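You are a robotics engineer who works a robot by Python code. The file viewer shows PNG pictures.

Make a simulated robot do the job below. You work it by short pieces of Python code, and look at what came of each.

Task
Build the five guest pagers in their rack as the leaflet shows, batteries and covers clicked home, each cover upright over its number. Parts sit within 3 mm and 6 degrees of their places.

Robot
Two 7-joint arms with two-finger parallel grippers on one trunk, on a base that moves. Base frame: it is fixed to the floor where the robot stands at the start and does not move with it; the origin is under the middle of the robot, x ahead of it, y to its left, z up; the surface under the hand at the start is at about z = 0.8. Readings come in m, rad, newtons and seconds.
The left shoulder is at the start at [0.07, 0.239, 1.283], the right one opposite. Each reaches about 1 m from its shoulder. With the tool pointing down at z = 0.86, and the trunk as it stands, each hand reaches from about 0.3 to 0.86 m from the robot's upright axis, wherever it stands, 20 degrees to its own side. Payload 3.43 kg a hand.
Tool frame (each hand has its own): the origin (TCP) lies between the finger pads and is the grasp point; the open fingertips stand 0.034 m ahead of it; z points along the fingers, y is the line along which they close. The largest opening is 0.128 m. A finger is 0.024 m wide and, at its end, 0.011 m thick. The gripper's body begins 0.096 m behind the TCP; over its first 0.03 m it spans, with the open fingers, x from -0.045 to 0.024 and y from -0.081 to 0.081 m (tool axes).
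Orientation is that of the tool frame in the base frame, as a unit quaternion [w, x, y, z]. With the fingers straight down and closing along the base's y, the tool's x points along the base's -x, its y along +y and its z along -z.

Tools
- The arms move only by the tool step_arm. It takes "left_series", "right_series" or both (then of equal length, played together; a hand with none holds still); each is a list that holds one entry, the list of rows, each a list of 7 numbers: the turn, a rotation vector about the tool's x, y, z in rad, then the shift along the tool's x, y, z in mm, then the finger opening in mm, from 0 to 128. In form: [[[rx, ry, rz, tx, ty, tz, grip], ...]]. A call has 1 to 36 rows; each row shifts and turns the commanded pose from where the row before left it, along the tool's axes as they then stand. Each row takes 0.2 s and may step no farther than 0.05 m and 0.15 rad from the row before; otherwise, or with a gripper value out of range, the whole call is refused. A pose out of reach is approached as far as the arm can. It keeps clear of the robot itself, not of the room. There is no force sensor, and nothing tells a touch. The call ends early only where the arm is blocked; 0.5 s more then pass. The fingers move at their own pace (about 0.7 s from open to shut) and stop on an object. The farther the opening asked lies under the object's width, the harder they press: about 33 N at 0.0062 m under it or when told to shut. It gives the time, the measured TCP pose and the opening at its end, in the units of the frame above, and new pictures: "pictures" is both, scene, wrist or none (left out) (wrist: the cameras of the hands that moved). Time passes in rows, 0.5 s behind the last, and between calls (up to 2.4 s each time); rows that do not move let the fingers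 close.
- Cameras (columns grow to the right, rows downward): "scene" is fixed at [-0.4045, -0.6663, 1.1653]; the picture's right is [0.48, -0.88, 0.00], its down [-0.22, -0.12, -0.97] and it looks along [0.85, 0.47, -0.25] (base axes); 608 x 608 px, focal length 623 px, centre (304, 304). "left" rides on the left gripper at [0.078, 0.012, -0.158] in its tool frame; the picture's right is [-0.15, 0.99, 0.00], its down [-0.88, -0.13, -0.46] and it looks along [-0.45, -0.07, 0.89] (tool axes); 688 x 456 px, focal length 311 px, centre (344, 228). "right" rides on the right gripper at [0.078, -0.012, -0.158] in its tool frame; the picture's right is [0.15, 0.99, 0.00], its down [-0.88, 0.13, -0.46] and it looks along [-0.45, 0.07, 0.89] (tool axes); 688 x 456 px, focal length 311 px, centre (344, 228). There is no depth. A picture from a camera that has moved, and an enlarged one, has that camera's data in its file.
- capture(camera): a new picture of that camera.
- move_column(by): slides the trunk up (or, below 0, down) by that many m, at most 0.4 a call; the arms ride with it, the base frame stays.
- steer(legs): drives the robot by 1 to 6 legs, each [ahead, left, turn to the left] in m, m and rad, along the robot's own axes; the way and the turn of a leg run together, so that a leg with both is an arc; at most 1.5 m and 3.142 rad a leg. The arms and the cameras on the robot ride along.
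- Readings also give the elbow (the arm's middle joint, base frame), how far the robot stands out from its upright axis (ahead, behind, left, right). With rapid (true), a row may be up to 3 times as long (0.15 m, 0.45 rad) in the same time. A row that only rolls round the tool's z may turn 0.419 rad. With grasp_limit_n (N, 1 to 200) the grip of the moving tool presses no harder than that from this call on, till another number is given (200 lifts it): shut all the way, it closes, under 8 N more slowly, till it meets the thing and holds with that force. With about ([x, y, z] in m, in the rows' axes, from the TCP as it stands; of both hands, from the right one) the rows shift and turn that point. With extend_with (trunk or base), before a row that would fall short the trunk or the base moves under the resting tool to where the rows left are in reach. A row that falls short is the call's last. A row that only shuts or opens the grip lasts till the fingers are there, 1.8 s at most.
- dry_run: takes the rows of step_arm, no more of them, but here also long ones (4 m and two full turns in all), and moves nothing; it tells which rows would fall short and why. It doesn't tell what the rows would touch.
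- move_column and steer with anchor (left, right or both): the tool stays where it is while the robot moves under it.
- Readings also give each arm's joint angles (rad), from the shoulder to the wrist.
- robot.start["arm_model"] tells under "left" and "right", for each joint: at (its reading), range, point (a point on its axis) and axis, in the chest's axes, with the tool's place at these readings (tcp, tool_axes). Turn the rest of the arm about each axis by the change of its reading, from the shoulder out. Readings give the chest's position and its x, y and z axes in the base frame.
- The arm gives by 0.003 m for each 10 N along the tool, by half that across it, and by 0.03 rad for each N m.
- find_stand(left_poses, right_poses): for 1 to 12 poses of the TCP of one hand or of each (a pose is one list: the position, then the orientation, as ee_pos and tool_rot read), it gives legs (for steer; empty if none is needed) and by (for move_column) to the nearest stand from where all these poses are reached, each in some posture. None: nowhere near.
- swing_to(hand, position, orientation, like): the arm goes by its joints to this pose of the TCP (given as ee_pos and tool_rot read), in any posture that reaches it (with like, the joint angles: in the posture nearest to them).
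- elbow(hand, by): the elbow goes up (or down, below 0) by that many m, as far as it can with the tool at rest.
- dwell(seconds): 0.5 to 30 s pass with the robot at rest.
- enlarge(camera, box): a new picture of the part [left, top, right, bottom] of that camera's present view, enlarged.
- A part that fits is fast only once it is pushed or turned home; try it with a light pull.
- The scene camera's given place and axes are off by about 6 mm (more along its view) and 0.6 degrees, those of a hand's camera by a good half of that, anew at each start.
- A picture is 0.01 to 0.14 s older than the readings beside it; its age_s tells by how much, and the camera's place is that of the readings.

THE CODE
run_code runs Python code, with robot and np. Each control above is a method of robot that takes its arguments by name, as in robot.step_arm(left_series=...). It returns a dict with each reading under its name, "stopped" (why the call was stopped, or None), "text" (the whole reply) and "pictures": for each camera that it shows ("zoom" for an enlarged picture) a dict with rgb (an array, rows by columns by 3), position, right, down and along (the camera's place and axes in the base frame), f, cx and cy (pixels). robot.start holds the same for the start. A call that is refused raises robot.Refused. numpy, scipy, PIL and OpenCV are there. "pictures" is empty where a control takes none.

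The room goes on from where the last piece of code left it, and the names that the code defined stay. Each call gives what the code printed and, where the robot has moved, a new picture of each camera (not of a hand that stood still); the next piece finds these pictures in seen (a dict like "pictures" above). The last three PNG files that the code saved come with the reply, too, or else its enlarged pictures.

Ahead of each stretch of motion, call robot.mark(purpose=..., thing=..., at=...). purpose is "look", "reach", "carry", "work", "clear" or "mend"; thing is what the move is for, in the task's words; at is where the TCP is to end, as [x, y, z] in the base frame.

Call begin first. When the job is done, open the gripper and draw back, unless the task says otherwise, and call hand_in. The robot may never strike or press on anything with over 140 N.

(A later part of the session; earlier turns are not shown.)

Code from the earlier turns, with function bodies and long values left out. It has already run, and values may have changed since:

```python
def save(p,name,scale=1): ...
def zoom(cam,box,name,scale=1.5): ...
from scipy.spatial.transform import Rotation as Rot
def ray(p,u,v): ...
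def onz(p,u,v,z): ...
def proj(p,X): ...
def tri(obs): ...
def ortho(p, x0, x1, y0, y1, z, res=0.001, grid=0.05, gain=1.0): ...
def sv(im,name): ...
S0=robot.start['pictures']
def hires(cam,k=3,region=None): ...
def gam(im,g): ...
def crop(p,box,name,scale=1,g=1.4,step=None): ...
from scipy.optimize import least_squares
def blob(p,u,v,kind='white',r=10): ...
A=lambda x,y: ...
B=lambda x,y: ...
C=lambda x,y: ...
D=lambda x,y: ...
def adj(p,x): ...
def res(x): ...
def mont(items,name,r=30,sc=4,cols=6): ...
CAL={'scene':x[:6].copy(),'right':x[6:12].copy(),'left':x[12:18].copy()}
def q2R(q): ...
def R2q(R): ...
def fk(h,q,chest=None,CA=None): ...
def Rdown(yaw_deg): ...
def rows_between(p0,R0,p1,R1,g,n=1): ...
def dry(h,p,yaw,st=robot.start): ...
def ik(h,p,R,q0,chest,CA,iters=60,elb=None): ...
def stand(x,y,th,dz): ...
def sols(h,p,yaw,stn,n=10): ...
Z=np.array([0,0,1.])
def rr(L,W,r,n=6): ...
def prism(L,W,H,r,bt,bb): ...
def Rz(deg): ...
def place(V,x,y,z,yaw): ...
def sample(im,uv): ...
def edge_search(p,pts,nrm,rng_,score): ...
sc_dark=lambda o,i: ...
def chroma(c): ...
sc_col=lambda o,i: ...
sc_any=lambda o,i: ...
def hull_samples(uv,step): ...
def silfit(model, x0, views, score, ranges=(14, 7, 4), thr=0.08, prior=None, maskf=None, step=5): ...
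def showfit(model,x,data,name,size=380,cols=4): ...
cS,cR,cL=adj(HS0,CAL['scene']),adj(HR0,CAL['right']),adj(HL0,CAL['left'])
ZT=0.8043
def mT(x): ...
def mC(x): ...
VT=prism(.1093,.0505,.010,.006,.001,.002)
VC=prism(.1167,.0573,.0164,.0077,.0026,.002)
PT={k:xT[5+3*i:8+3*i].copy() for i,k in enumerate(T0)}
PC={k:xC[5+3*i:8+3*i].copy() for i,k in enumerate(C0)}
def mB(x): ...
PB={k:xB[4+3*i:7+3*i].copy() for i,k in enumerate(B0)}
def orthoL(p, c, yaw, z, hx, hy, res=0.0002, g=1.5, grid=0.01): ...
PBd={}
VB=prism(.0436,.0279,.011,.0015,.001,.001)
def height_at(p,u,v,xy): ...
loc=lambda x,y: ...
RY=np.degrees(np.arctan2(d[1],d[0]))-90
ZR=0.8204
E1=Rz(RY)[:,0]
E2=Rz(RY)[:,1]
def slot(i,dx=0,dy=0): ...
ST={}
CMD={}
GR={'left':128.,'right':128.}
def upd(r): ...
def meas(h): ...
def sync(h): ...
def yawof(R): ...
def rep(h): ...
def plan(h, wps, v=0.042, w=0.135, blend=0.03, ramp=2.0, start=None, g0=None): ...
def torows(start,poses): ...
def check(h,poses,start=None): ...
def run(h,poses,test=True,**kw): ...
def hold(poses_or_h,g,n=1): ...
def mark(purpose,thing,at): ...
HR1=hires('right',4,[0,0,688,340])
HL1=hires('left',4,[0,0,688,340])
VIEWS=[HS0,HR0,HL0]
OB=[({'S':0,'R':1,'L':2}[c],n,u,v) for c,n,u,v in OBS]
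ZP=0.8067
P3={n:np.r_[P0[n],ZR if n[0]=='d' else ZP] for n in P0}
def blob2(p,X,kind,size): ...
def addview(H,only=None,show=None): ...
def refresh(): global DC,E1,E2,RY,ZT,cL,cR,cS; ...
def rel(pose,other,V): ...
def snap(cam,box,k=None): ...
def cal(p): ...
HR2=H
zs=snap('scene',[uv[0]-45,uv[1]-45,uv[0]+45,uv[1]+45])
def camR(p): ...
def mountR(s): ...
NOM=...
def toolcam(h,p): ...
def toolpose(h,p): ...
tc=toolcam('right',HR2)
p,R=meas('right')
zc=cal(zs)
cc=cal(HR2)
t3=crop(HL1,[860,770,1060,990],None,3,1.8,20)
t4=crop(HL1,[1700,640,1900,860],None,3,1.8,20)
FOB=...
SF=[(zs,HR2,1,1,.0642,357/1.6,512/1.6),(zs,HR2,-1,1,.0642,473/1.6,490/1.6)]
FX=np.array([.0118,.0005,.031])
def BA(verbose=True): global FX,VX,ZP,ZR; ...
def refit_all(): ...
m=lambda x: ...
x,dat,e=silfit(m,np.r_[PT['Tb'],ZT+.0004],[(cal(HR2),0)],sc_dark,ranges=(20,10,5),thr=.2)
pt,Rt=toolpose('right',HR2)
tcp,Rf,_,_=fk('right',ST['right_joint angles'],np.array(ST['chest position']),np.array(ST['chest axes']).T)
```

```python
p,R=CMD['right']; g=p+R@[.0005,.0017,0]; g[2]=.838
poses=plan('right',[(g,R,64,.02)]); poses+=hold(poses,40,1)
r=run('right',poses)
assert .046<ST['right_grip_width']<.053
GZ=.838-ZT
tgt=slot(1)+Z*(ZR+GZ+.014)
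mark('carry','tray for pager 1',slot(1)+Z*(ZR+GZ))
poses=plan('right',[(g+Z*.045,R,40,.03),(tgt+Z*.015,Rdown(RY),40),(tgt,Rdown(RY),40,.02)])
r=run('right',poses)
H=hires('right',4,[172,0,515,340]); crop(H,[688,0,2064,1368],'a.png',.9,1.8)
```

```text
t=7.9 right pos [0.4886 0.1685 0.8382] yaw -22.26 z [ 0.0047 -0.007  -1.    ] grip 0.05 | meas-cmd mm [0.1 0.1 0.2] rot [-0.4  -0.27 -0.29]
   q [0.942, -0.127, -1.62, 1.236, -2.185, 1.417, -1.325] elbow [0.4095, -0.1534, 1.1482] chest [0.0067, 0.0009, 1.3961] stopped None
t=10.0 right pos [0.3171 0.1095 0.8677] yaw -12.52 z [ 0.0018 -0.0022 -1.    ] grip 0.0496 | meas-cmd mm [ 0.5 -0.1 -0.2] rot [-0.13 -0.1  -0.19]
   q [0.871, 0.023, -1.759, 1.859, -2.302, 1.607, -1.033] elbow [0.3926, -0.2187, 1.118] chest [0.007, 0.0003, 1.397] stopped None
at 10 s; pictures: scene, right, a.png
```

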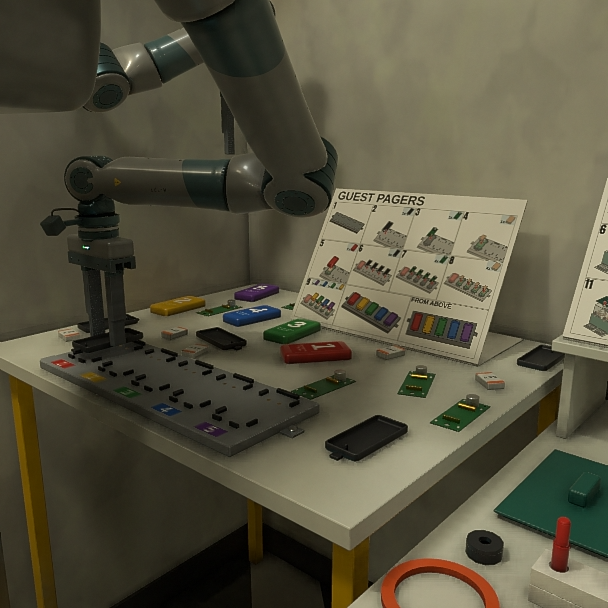

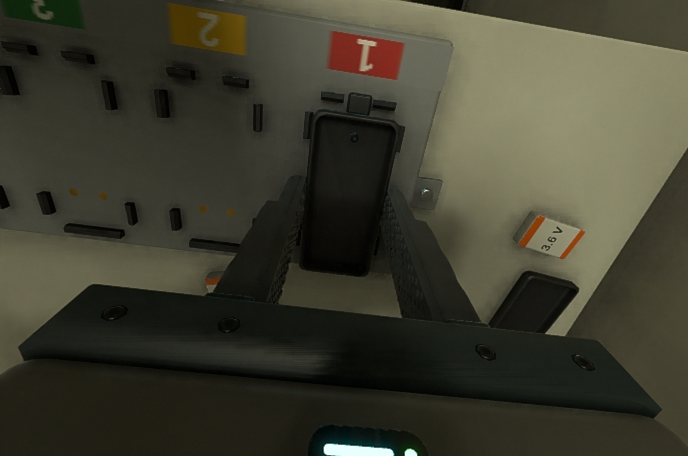

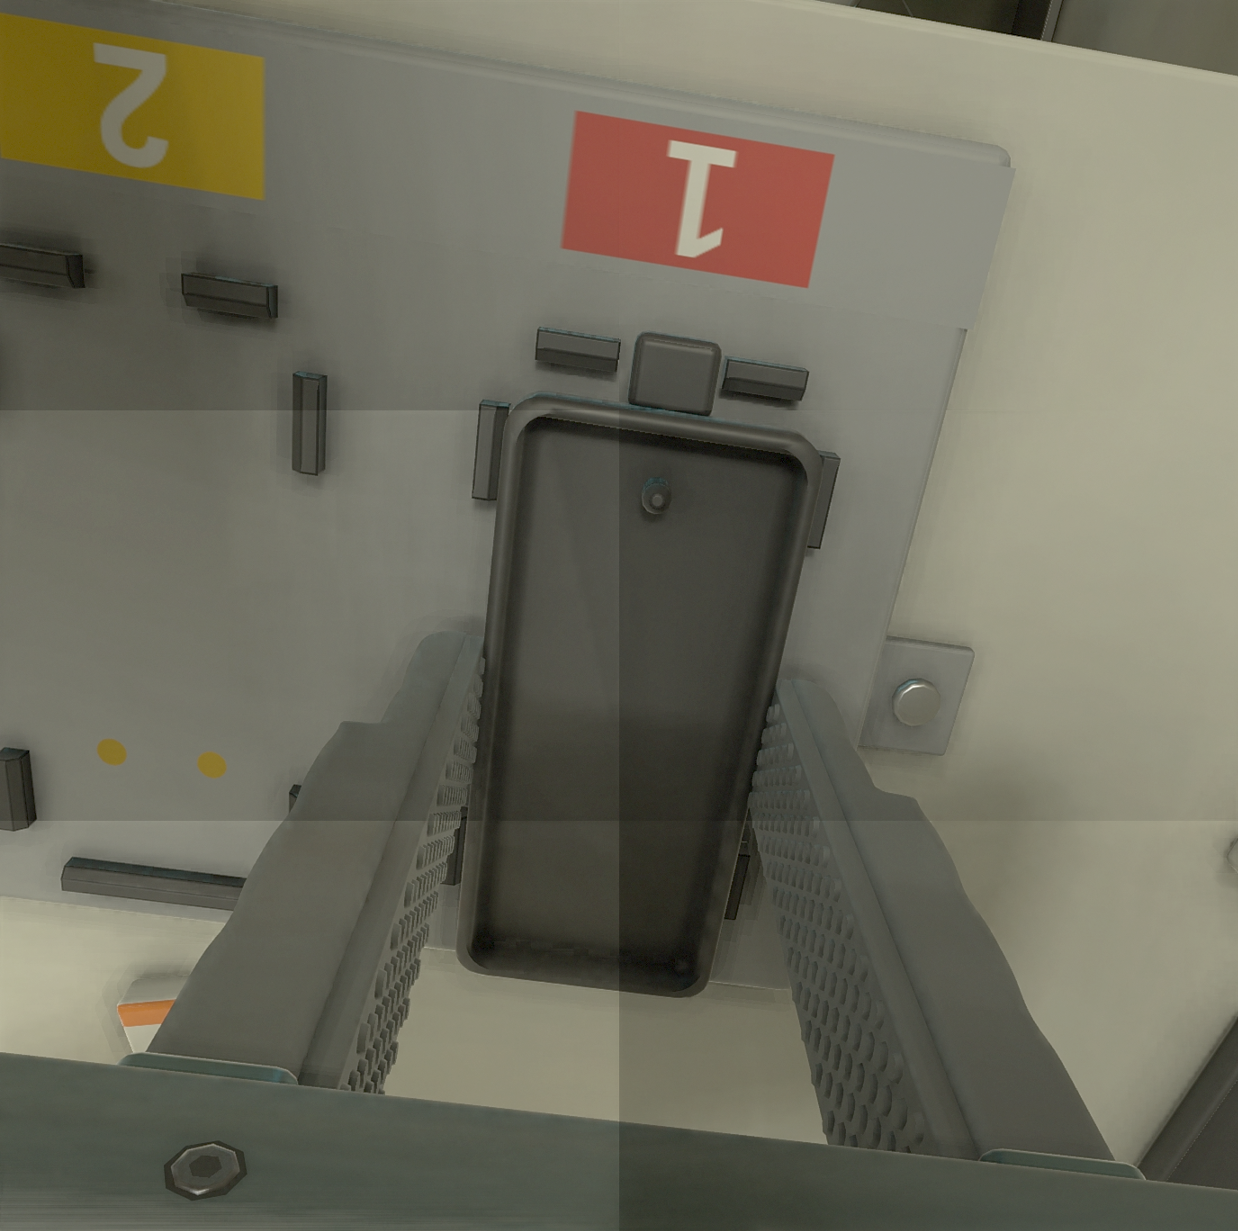

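```python
def guide(a0,a1,d0,axis,sg,t=.005,h=.006,ch=.002,cz=.003):
    V=[]
    for a in(a0,a1):
        for d,z in((d0,0),(d0,h-cz),(d0+ch,h),(d0+t,h),(d0+t,0)):
            V.append([a,sg*d,z] if axis=='x' else [sg*d,a,z])
    return np.array(V)
def guides(gx=.0558,gy=.0263,t=.005,h=.006,a0=.032,a1=.048,b0=.009,b1=.023):
    G=[guide(-a1,-a0,gy,'x',s,t,h) for s in(1,-1)]+[guide(b0,b1,gx,'y',-1,t,h),guide(-b1,-b0,gx,'y',-1,t,h)]+[guide(a0,a1,gy,'x',s,t,h) for s in(1,-1)]+[guide(-.02,.02,gx,'y',1,t,h)]
    return G
c=cal(H); HR3=H
def mR(x):
    G=guides(*x[4:12]); out=[]
    for k in(0,1): out+=[place(g+[0,-.09*k,0],x[0],x[1],x[3],x[2]) for g in G]
    return out
x0=np.r_[slot(1)[:2],RY,ZR,.0558,.0263,.005,.006,.032,.048,.009,.023]
x,dat,e=silfit(mR,x0,[(c,i) for i in(0,1,2,3,7,9,12,13)],sc_dark,ranges=(14,8,4),thr=.12,step=3,prior=lambda x:(x-x0)/np.r_[.01,.01,5,.003,[.001]*8])
print(x,e,x-x0); showfit(mR,x,dat,'a.png',250)
for n in('d2l','d2r'):
    uv=blob2(c,P3[n],'gold',.006); print(n,(onz(c,*uv,ZR)-P3[n])*1000)
sv(orthoL(c,x[:2],x[2],ZR,.11,.12,.0002,g=1.9),'b.png')
m=lambda x:[place(VT,x[0],x[1],x[3],x[2])]
xt,dat,e=silfit(m,np.r_[slot(1)[:2],RY,ZR+.014],[(c,0)],sc_dark,ranges=(14,8,4),thr=.12); print(xt,e); showfit(m,xt,dat,'c.png',600)
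pt,Rt=toolpose('right',H); print('in tool',Rt.T@(np.r_[xt[:2],xt[3]]-pt),'yaw',xt[2]-yawof(Rt), 'tray-slot',Rz(RY).T@np.r_[xt[:2]-x[:2],xt[3]-x[3]]*1000,xt[2]-x[2])
```

```text
[  0.3172   0.1102 -12.3155   0.8185   0.0556   0.0263   0.0052   0.0053   0.0322   0.0476   0.0091   0.023 ] 0.19146718446942965 [ 0.0006  0.0006  0.0054 -0.0007 -0.0002 -0.      0.0002 -0.0007  0.0002 -0.0004  0.0001 -0.    ]
d2l [-0.0711  1.0266  0.    ]
d2r [-0.0471  1.1069  0.    ]
[  0.3191   0.1098 -12.4885   0.8323] 0.42700842693912444
in tool [-0.0017  0.0001  0.0353] yaw -0.014954965492234962 tray-slot [ 1.9443 -0.0339 13.8763] -0.17293642238952245
at 10 s; pictures: a.png, b.png, c.png
```

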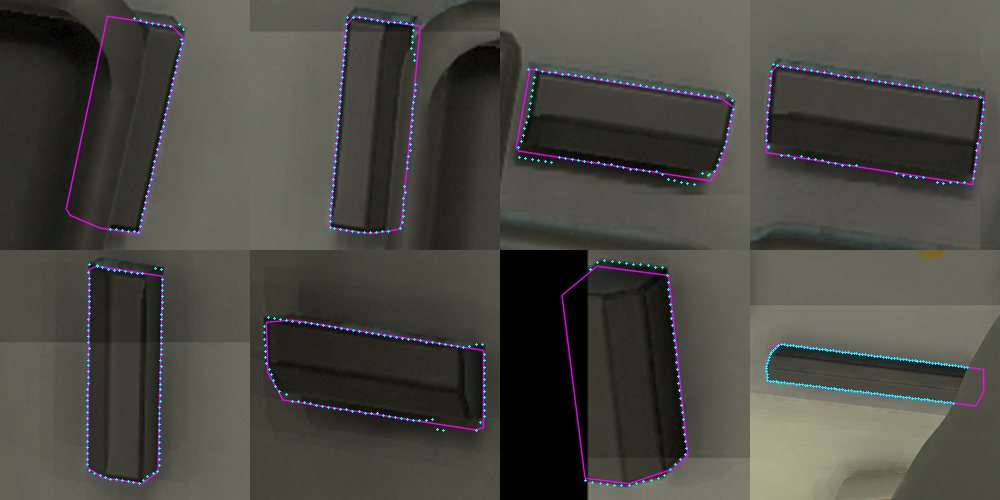

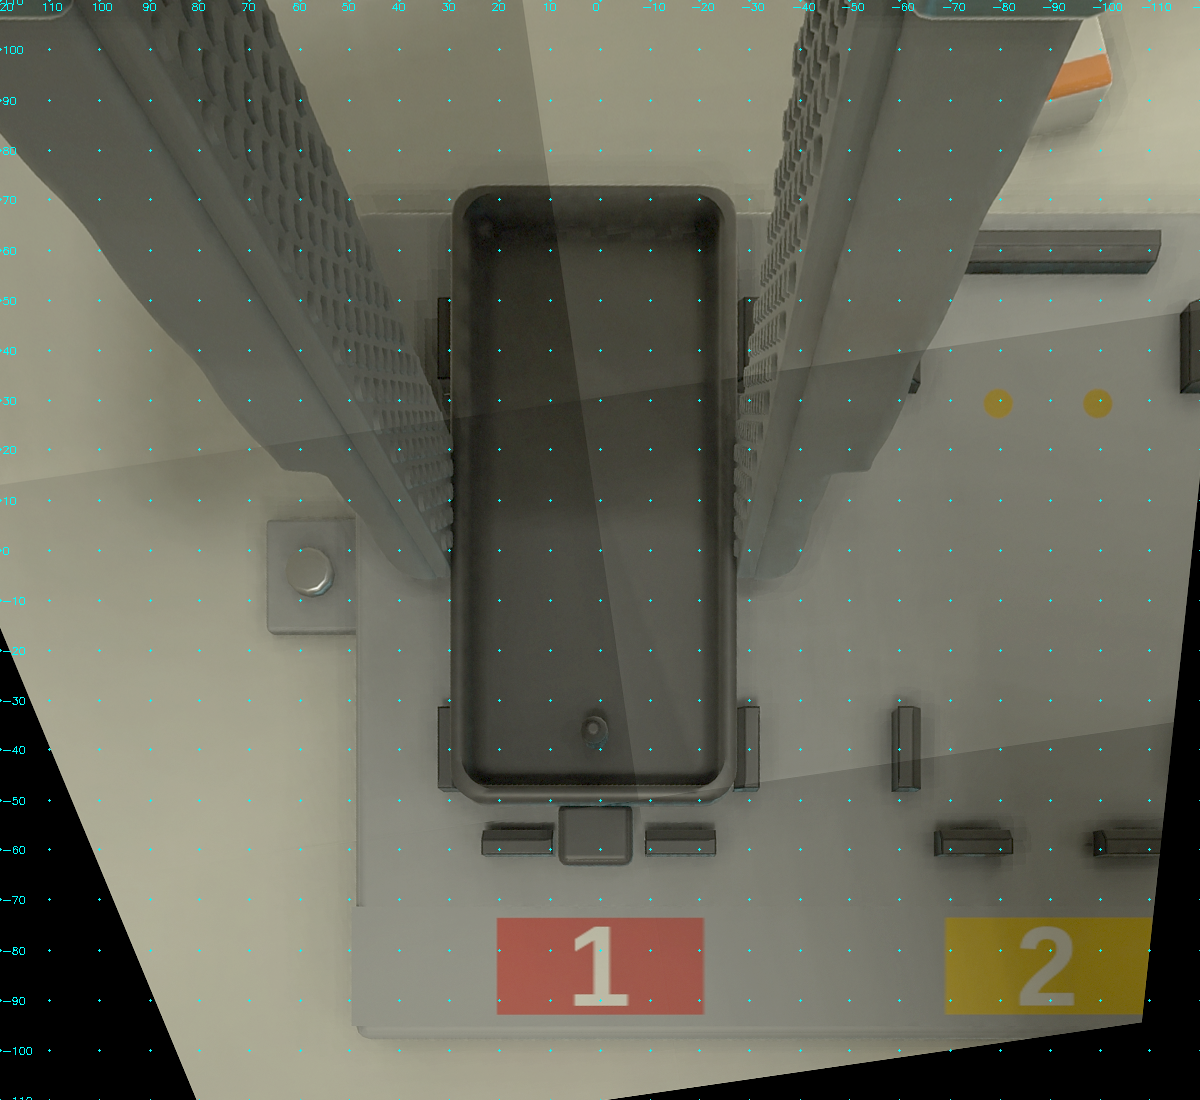

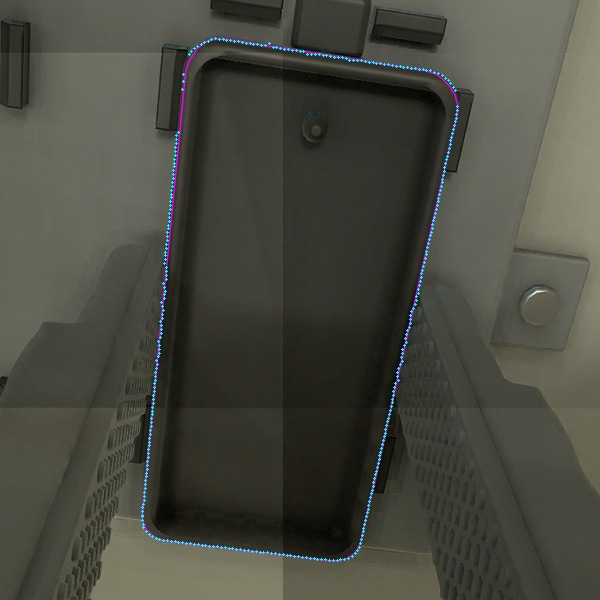

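```python
GD=guides(.0557,.0263,.0051,.0057,.032,.0478,.0091,.023)
def lower(h,dxy,dyaw,dz,first=.005,v=.008):
    p,R=CMD[h]; R2=Rz(dyaw)@R; d=E1*dxy[0]+E2*dxy[1]
    return plan(h,[(p+d-Z*first,R2,GR[h],v),(p+d-Z*dz,R2,GR[h],v*.7)],blend=.002)
poses=lower('right',(-.0018,0),.17,.0142)
r=run('right',poses)
def rackfit(c,i,use=(0,1,2,3),nb=True,show=None):
    def mR(x):
        out=[]
        for k in(0,1,-1): out+=[place(g+[0,-.09*k,0],x[0],x[1],x[3],x[2]) for g in GD]
        return out
    x0=np.r_[slot(i)[:2],RY,ZR]; v=[(c,j) for j in use]
    if nb:
        if i<5: v+=[(c,7),(c,9),(c,10),(c,13)]
        if i>1: v+=[(c,15),(c,17),(c,16),(c,20)]
    x,dat,e=silfit(mR,x0,v,sc_dark,ranges=(16,8,4),thr=.12,step=3,prior=lambda x:(x-x0)/np.r_[.01,.01,5,.0003])
    if show: showfit(mR,x,dat,show,200,6)
    return x,e
def partfit(c,V,x0,score,thr,ranges=(16,8,4),zs=.01,show=None):
    m=lambda x:[place(V,x[0],x[1],x[3],x[2])]; x0=np.array(x0,float)
    x,dat,e=silfit(m,x0,[(c,0)],score,ranges=ranges,thr=thr,prior=lambda x:(x-x0)/np.r_[.02,.02,20,zs])
    if show: showfit(m,x,dat,show,500)
    return x,e
def delta(xt,x): return np.r_[Rz(RY).T@np.r_[xt[:2]-x[:2],xt[3]-x[3]]*1000,xt[2]-x[2]]
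def sidezoom(X,half,name,sc=1.5,g=1.7):
    uv=proj(cal(dict(S0['scene'],cam='scene')),X); z=snap('scene',[uv[0]-half,uv[1]-half,uv[0]+half,uv[1]+half])
    if name: crop(z,[0,0,608,608],name,sc,g)
    return z
H=hires('right',4,[172,0,515,340]); c=cal(H)
xr,e=rackfit(c,1); xt,e2=partfit(c,VT,np.r_[slot(1)[:2],RY,ZR],sc_dark,.12); print(xr,xt,e,e2,delta(xt,xr))
crop(H,[1050,250,1750,1150],'a.png',1.1,1.9)
z=sidezoom(slot(1)+Z*(ZR+.01),48,'b.png')
```

```text
t=11.2 right pos [0.3159 0.1108 0.8542] yaw -12.52 z [ 0.0077 -0.0029 -1.    ] grip 0.0496 | meas-cmd mm [1.  0.8 0.5] rot [-0.16 -0.44 -0.36]
   q [0.857, 0.023, -1.775, 1.831, -2.321, 1.581, -1.042] elbow [0.3871, -0.2179, 1.1106] chest [0.0068, 0.0002, 1.397] stopped None
[  0.3176   0.1112 -12.3582   0.8196] [  0.3176   0.1111 -12.3932   0.8208] 0.40719481333503005 0.4473589297700669 [ 0.0402 -0.1003  1.1946 -0.035 ]
at 11 s; pictures: scene, right, a.png, b.png
```

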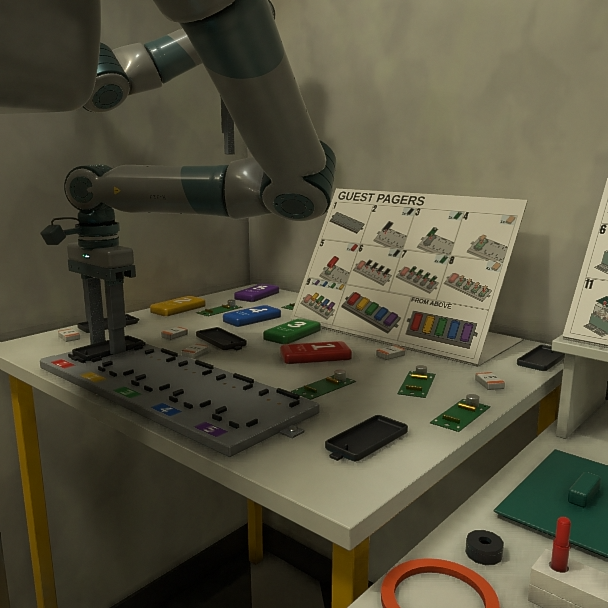

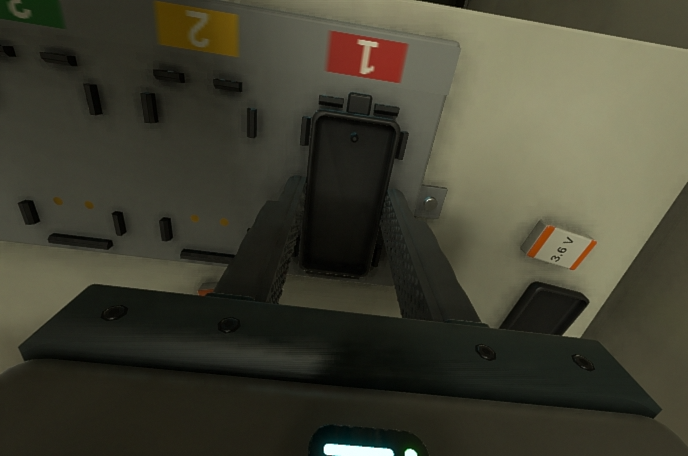

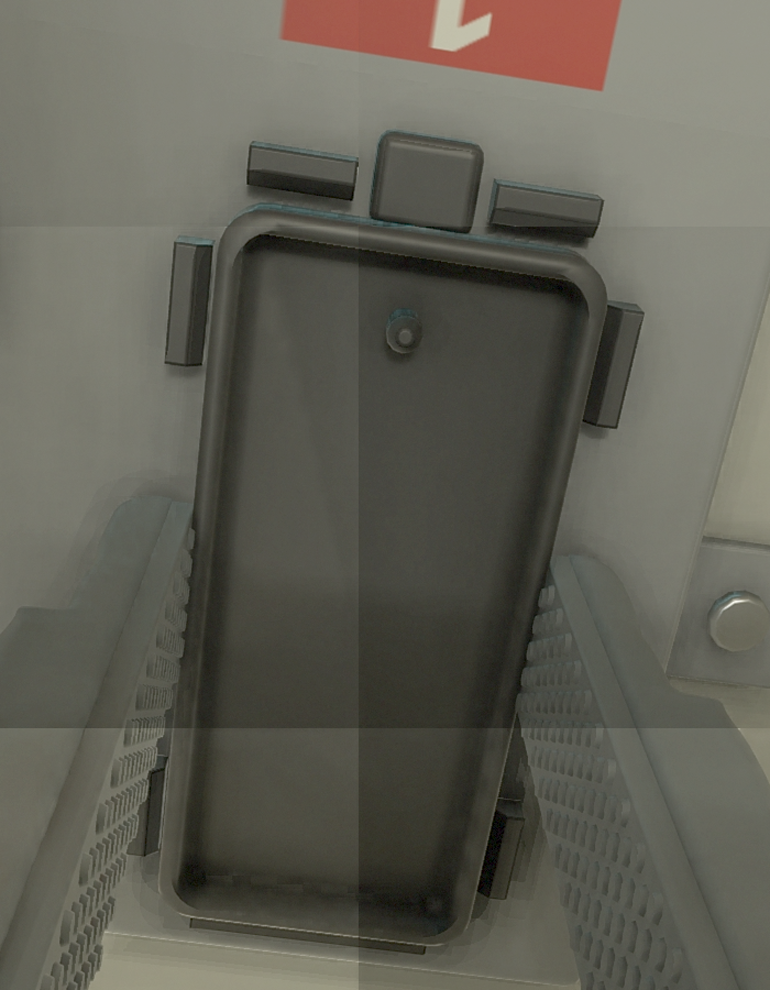

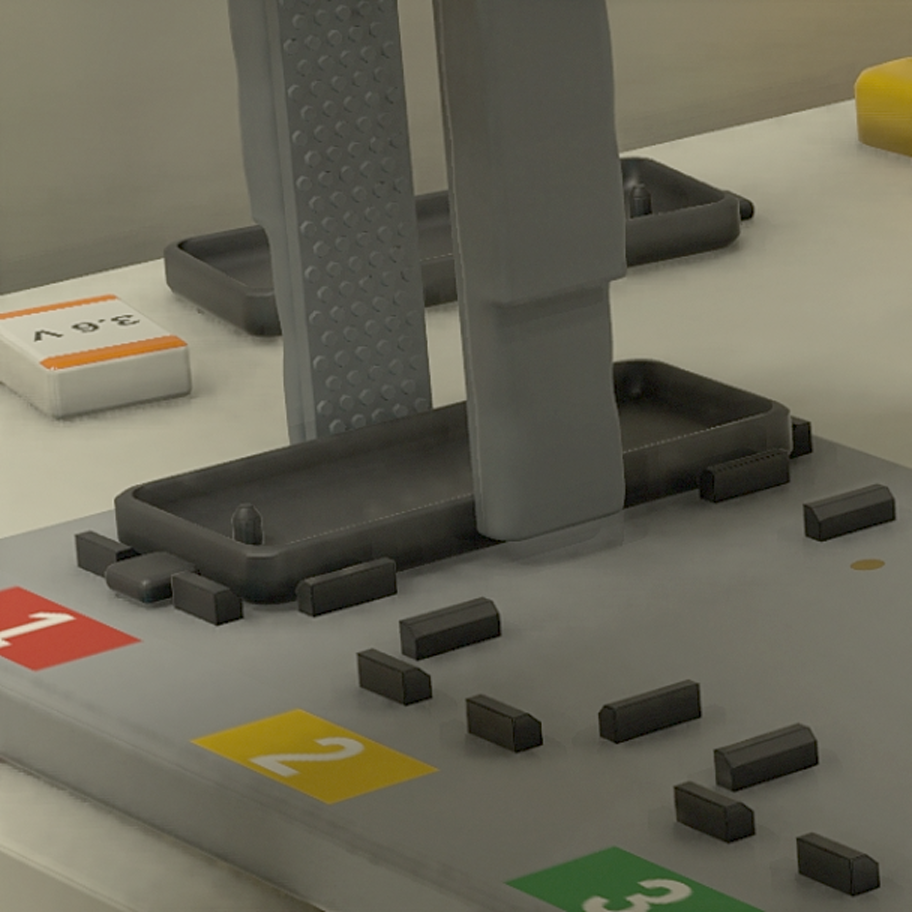

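```python
def motor(b): return np.r_[b[:2],0]+Rz(b[2])@[.036,0,0]
GZB=.0391
mark('clear','tray for pager 1',CMD['right'][0]+Z*.03)
p,R=CMD['right']
r=run('right',hold('right',62,1),test=False)
b=PBd['Bc']; g=motor(b)+Z*(ZT+GZB)
mark('reach','board for pager 1',g)
poses=plan('right',[(p+Z*.045,R,62,.03),(g+Z*.05,Rdown(b[2]),34),(g+Z*.022,Rdown(b[2]),34,.025)])
r=run('right',poses)
PADS=np.array([[-.042,.016,.0024],[-.042,-.016,.0024],[.030,.016,.0024],[.030,-.016,.0024],[.044,.016,.0024],[.044,-.016,.0024]])
VBd=np.array([[sx*.05,sy*.021,z] for sx in(1,-1) for sy in(1,-1) for z in(0,.0016)])
H=hires('right',4,[172,0,515,340]); c=cal(H)
x,e=partfit(c,VBd,np.r_[b,ZT],sc_col,.06,show='b.png'); print(x,e,b)
for P in place(PADS,b[0],b[1],ZT,b[2]):
    uv=blob2(c,P,'white',.003); print(None if uv is None else (onz(c,*uv,P[2])-P)*1000)
pt,Rt=toolpose('right',H); print('motor in tool',Rt.T@(motor(x)+Z*x[3]-pt),'yaw',x[2]-yawof(Rt))
crop(H,[950,100,1850,1150],'a.png',1,1.6)
```

```text
t=11.7 right pos [0.3153 0.112  0.8524] yaw -12.40 z [ 0.0038 -0.0024 -1.    ] grip 0.0617 | meas-cmd mm [ 0.4  2.  -1.3] rot [-0.14 -0.22 -0.25]
   q [0.857, 0.023, -1.777, 1.827, -2.321, 1.581, -1.044] elbow [0.3871, -0.2179, 1.1106] chest [0.007, 0.0003, 1.397] stopped None
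t=15.8 right pos [ 0.4202 -0.2765  0.8661] yaw -16.80 z [ 0.0023  0.0017 -1.    ] grip 0.0341 | meas-cmd mm [-0.5  0.5  1.8] rot [ 0.1  -0.13 -0.04]
   q [0.988, 0.93, -1.735, 2.066, -2.222, 1.216, -1.56] elbow [0.3014, -0.5633, 1.2384] chest [0.0066, -0.0024, 1.398] stopped None
[  0.3855  -0.265  -16.7735   0.8039] 0.22902190252398225 [  0.3862  -0.2666 -16.7513]
[-0.4051  1.5477  0.    ]
[-0.4127  1.5272  0.    ]
[-0.4235  1.5717  0.    ]
[-0.4375  1.5213  0.    ]
[-0.4281  1.5672  0.    ]
[-0.417   1.4934  0.    ]
motor in tool [ 0.0003 -0.0004  0.0622] yaw -0.05924075128152495
at 16 s; pictures: scene, right, b.png, a.png
```

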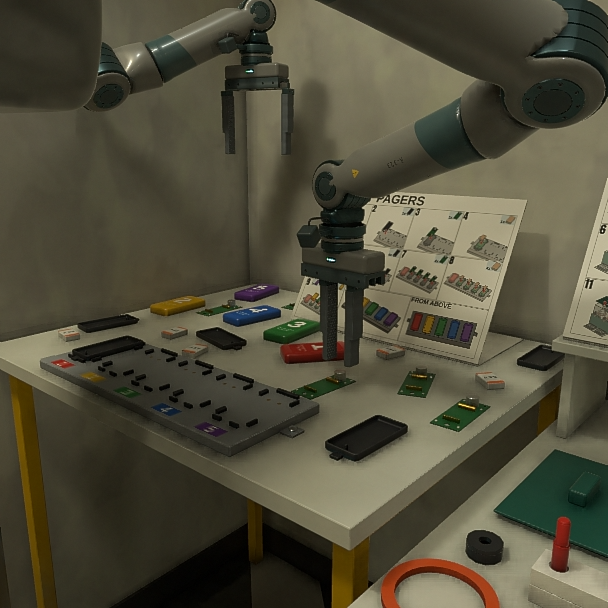

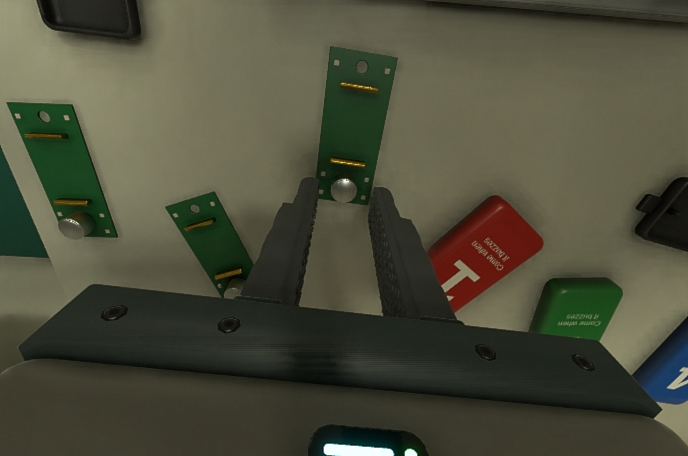

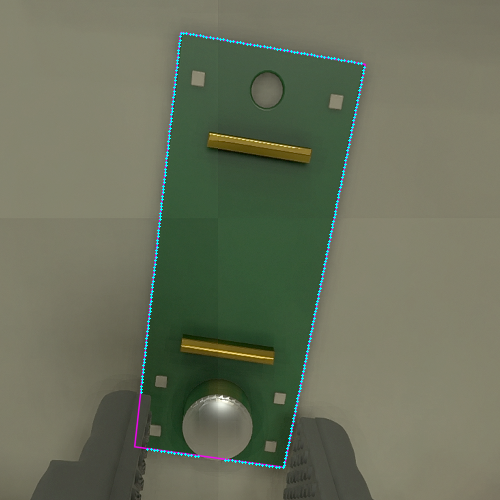

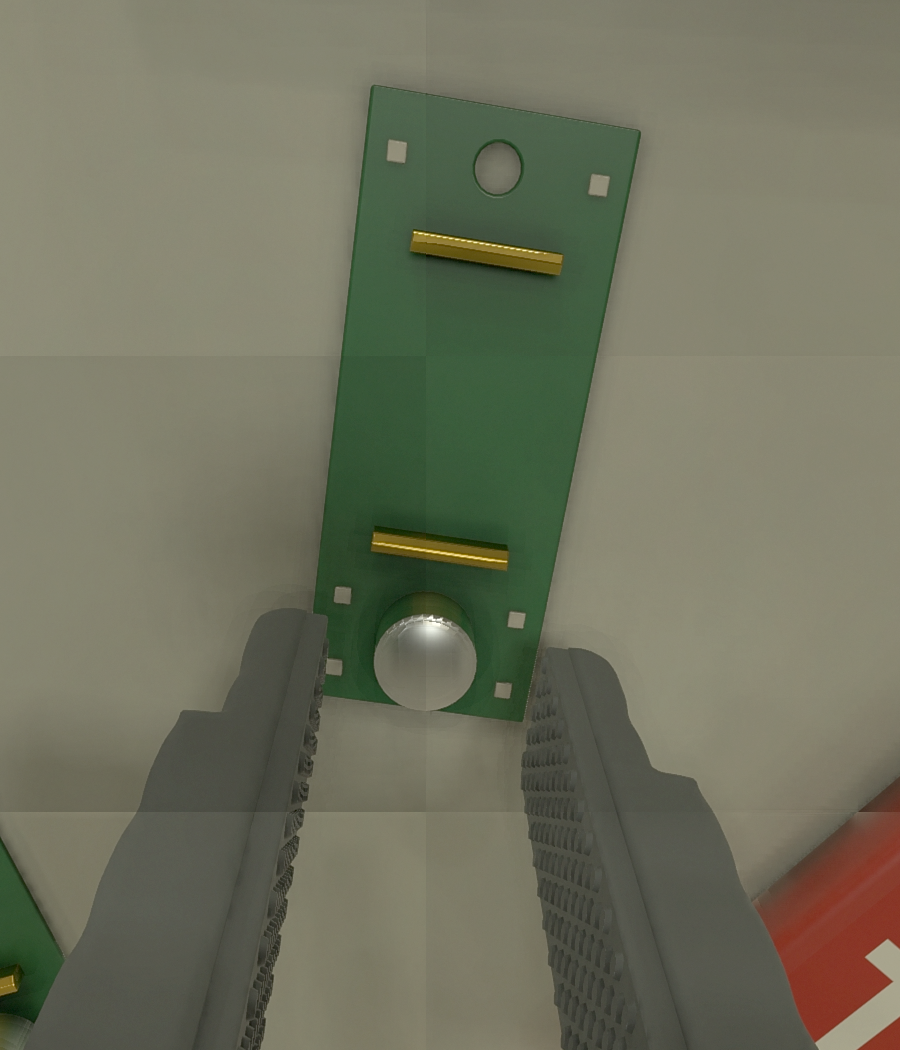

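```python
p,R=CMD['right']; g=p+R@[.0003,-.0004,0]-Z*.023
poses=plan('right',[(g,R,30,.015)]); poses+=hold(poses,11,1)
r=run('right',poses); assert .014<ST['right_grip_width']<.02
tgt=slot(1,.036)+Z*(ZR+GZB+.019)
mark('carry','board for pager 1',slot(1,.036)+Z*(ZR+GZB+.002))
poses=plan('right',[(g+Z*.055,R,11,.025),(tgt+Z*.02,Rdown(RY),11),(tgt,Rdown(RY),11,.02)])
r=run('right',poses)
H=hires('right',4,[172,0,515,340]); c=cal(H)
def boardfit(c,x0,show=None):
    # full pose from outline and pads: x,y,yaw,z,pitch,roll (about the motor)
    def T(x,V): return (V-[.036,0,0])@(Rz(x[2])@Rot.from_euler('yx',x[4:6],degrees=True).as_matrix()).T+motor(x)+Z*x[3]
    x0=np.r_[x0,0,0][:6]; m=lambda x:[T(x,VBd)]; sg=np.r_[.02,.02,20,.01,3,1]
    x,dat,e=silfit(m,x0,[(c,0)],sc_col,ranges=(24,12,6,4),thr=.05,prior=lambda x:(x-x0)/sg)
    ob=[(P,blob2(c,T(x,P[None])[0],'white',.003)) for P in PADS]; ob=[o for o in ob if o[1] is not None]
    x,dat,e=silfit(m,x,[(c,0)],sc_col,ranges=(4,),thr=.05,prior=lambda x:np.concatenate([(x-x0)/sg]+[proj(c,T(x,P[None])[0])-uv for P,uv in ob for _ in range(4)]))
    if show: showfit(m,x,dat,show,500)
    return x,e,len(ob),T
xb,e,n,T=boardfit(c,np.r_[slot(1)[:2],RY,ZR+.019],'b.png'); xr,e2=rackfit(c,1)
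xt,e3=partfit(c,VT,np.r_[xr[:3],xr[3]+.001],sc_dark,.12,ranges=(8,4),zs=.0002)
print(xb,e,n,'board-slot',delta(xb,xr),'tray-slot',delta(xt,xr))
crop(H,[950,50,1850,1050],'a.png',1,1.8); z=sidezoom(slot(1)+Z*(ZR+.02),48,'c.png')
```

```text
t=17.5 right pos [ 0.4198 -0.2782  0.8422] yaw -16.91 z [ 0.0003  0.002  -1.    ] grip 0.0166 | meas-cmd mm [-0.5 -0.9  0.9] rot [ 0.11 -0.02 -0.16]
   q [0.955, 0.913, -1.742, 2.016, -2.244, 1.18, -1.573] elbow [0.3021, -0.5565, 1.2284] chest [0.0067, -0.0024, 1.398] stopped None
t=21.4 right pos [0.3513 0.1029 0.878 ] yaw -12.40 z [ 0.0038 -0.0024 -1.    ] grip 0.0167 | meas-cmd mm [-0.5  0.9  0.8] rot [-0.14 -0.22 -0.08]
   q [0.929, 0.049, -1.737, 1.836, -2.25, 1.576, -1.082] elbow [0.4104, -0.2265, 1.1354] chest [0.0054, 0.0007, 1.3965] stopped None
[  0.3172   0.111  -12.3389   0.8438   0.9299 -12.4934] 0.21461708292236148 2 board-slot [ 0.8041  0.6958 24.2634 -0.1854] tray-slot [ 0.306   0.1491  1.3476 -0.4013]
at 21 s; pictures: scene, right, b.png, a.png, c.png
```

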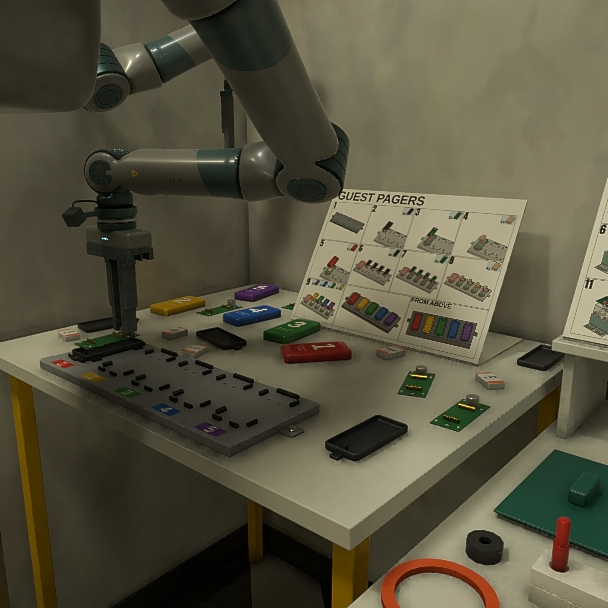

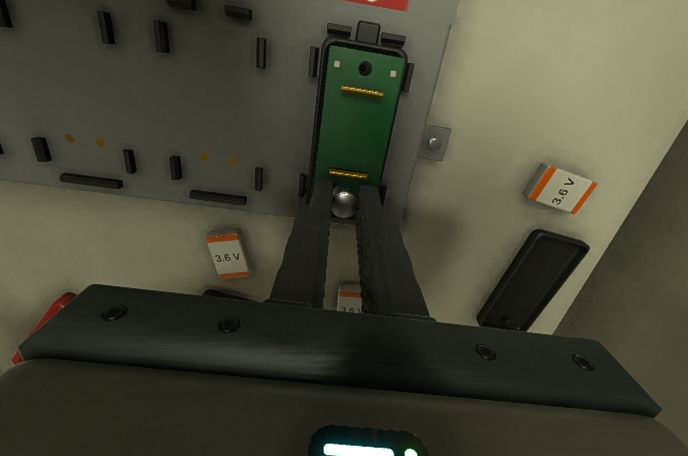

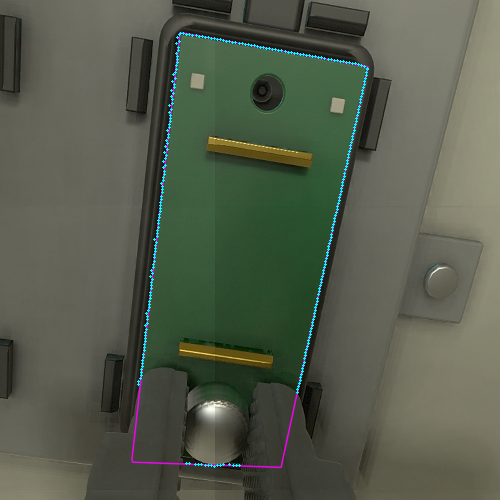

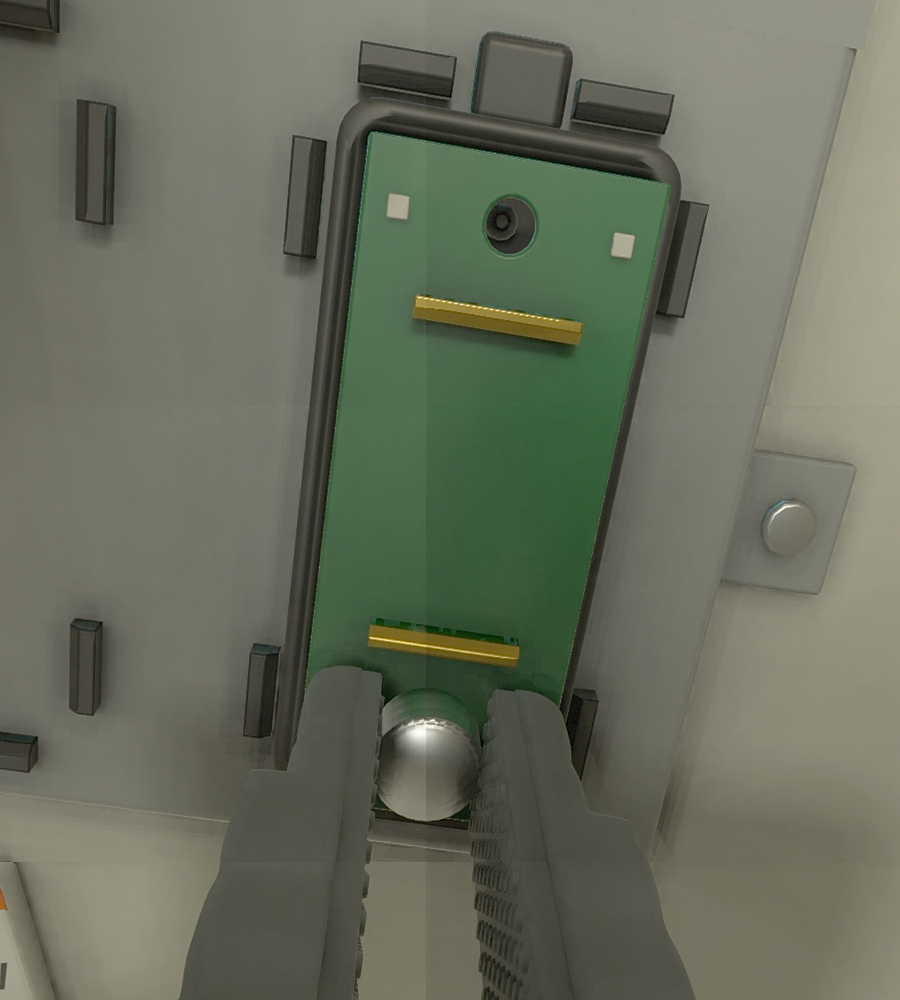

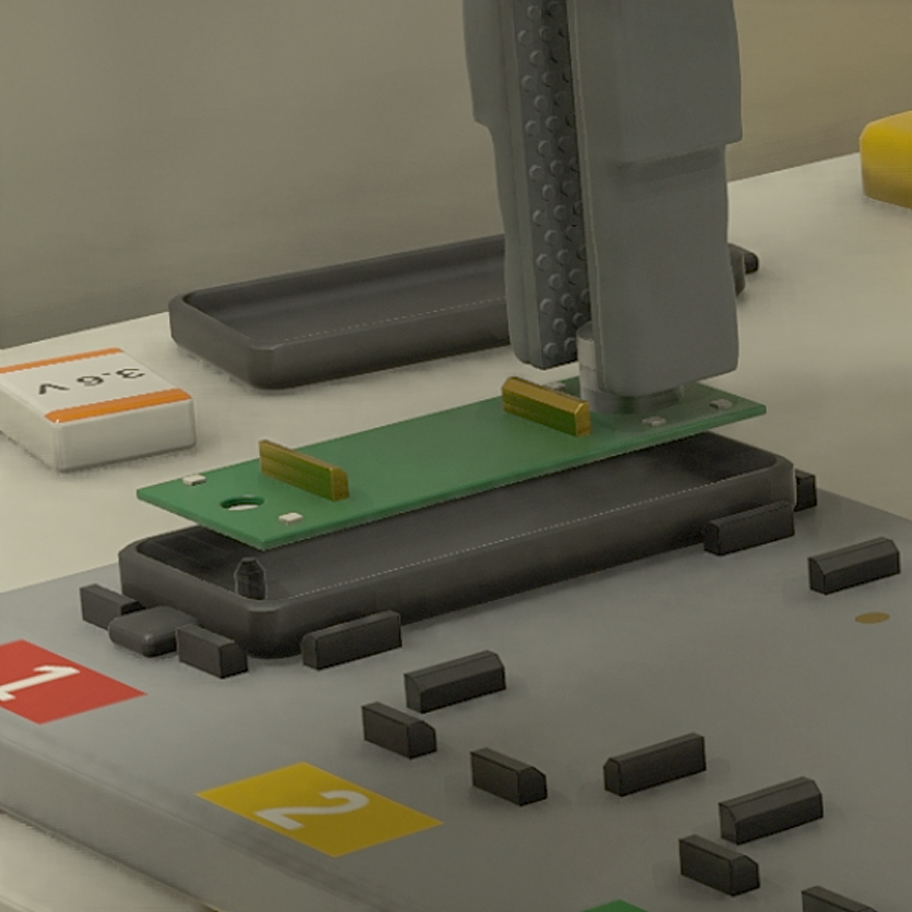

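```python
def green(c): return (c[...,1]-(c[...,0]+c[...,2])/2)/(c.mean(-1)+25)
sc_green=lambda o,i: green(i)-green(o)
def Tb(x,V): return (V-[.036,0,0])@(Rz(x[2])@Rot.from_euler('yx',x[4:6],degrees=True).as_matrix()).T+motor(x)+Z*x[3]
def boardfit(c,x0,show=None,sg=np.r_[.02,.02,20,.003,1,.05],ranges=(24,12,6,4)):
    x0=np.r_[x0,0,0][:6]; m=lambda x:[Tb(x,VBd)]
    x,dat,e=silfit(m,x0,[(c,0)],sc_green,ranges=ranges,thr=.1,prior=lambda x:(x-x0)/sg)
    ob=[(P,blob2(c,Tb(x,P[None])[0],'white',.003)) for P in PADS]; ob=[o for o in ob if o[1] is not None]
    x,dat,e=silfit(m,x,[(c,0)],sc_green,ranges=(4,),thr=.1,prior=lambda x:np.concatenate([(x-x0)/sg]+[proj(c,Tb(x,P[None])[0])-uv for P,uv in ob for _ in range(4)]))
    if show: showfit(m,x,dat,show,500)
    return x,e,len(ob)
xb,e,n=boardfit(c,np.r_[slot(1)[:2],RY,ZR+.019],'b.png'); print(xb,e,n,'board-slot',delta(xb,xr),'board-tray',delta(xb,xt))
zc=cal(z); xs,e,n=boardfit(zc,xb,'c.png',sg=np.r_[.0005,.0005,.2,.005,3,.3],ranges=(10,6,4)); print(xs,e,n)
# peg tip and hole centre
u,v=950+502,50+221; print('peg',Rz(RY).T@(onz(c,u,v,xr[3]+.012)-np.r_[xr[:2],xr[3]])*1000,'hole',Rz(RY).T@(onz(c,950+511,50+225.5,xb[3]+.0016)-np.r_[xr[:2],xr[3]])*1000)
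print('peg tip z',height_at(zc,249/1.5,560/1.5,slot(1,-.042)[:2])-slot(1,-.042)-Z*ZR)
```

```text
[  0.3171   0.1112 -12.6542   0.8392  -0.3194   0.0007] 0.12900620069935798 2 board-slot [ 0.6703  0.8693 19.6542 -0.5007] board-tray [ 0.3642  0.7202 18.3067 -0.0995]
[  0.3182   0.111  -12.7288   0.8388  -0.3723  -0.3656] 0.15784409572576397 1
peg [-41.1838   0.2769  12.    ] hole [-40.8389   1.0991  21.2542]
peg tip z [ 0.0003 -0.0003  0.0111]
at 21 s; pictures: b.png, c.png
```

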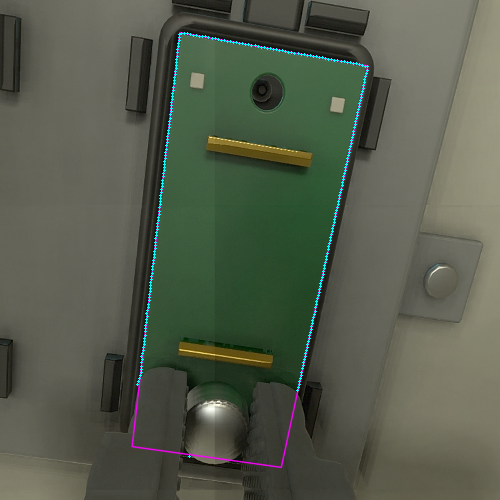

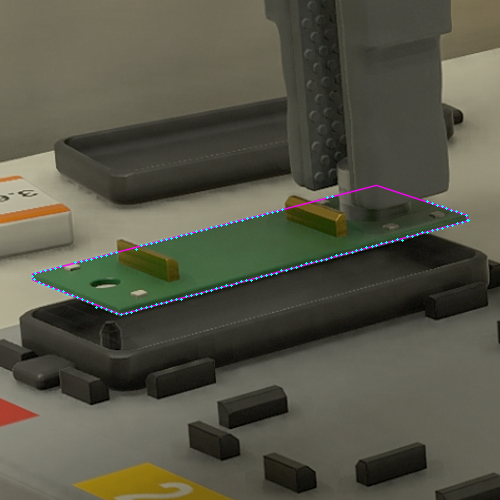

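```python
r=run('right',lower('right',(-.0004,-.0006),.15,.0175))
H=hires('right',4,[172,0,515,340]); c=cal(H); xr,e2=rackfit(c,1)
xb,e,n=boardfit(c,np.r_[slot(1)[:2],RY,ZR+.002]); print(xb,e,n,'board-slot',delta(xb,xr))
crop(H,[950,50,1850,1050],'a.png',1,1.8); z=sidezoom(slot(1)+Z*(ZR+.02),48,'c.png')
```

```text
t=22.7 right pos [0.3513 0.103  0.8621] yaw -12.40 z [ 0.006  -0.0006 -1.    ] grip 0.0167 | meas-cmd mm [0.  1.5 2.4] rot [-0.04 -0.34 -0.23]
   q [0.913, 0.051, -1.752, 1.805, -2.269, 1.546, -1.098] elbow [0.4053, -0.2288, 1.1306] chest [0.0051, 0.0006, 1.3967] stopped None
[  0.3179   0.1093 -12.6826   0.8248   0.535   -0.0002] 0.10888501157859284 2 board-slot [ 0.9846 -0.2524  4.2068 -0.4683]
at 23 s; pictures: scene, right, a.png, c.png
```

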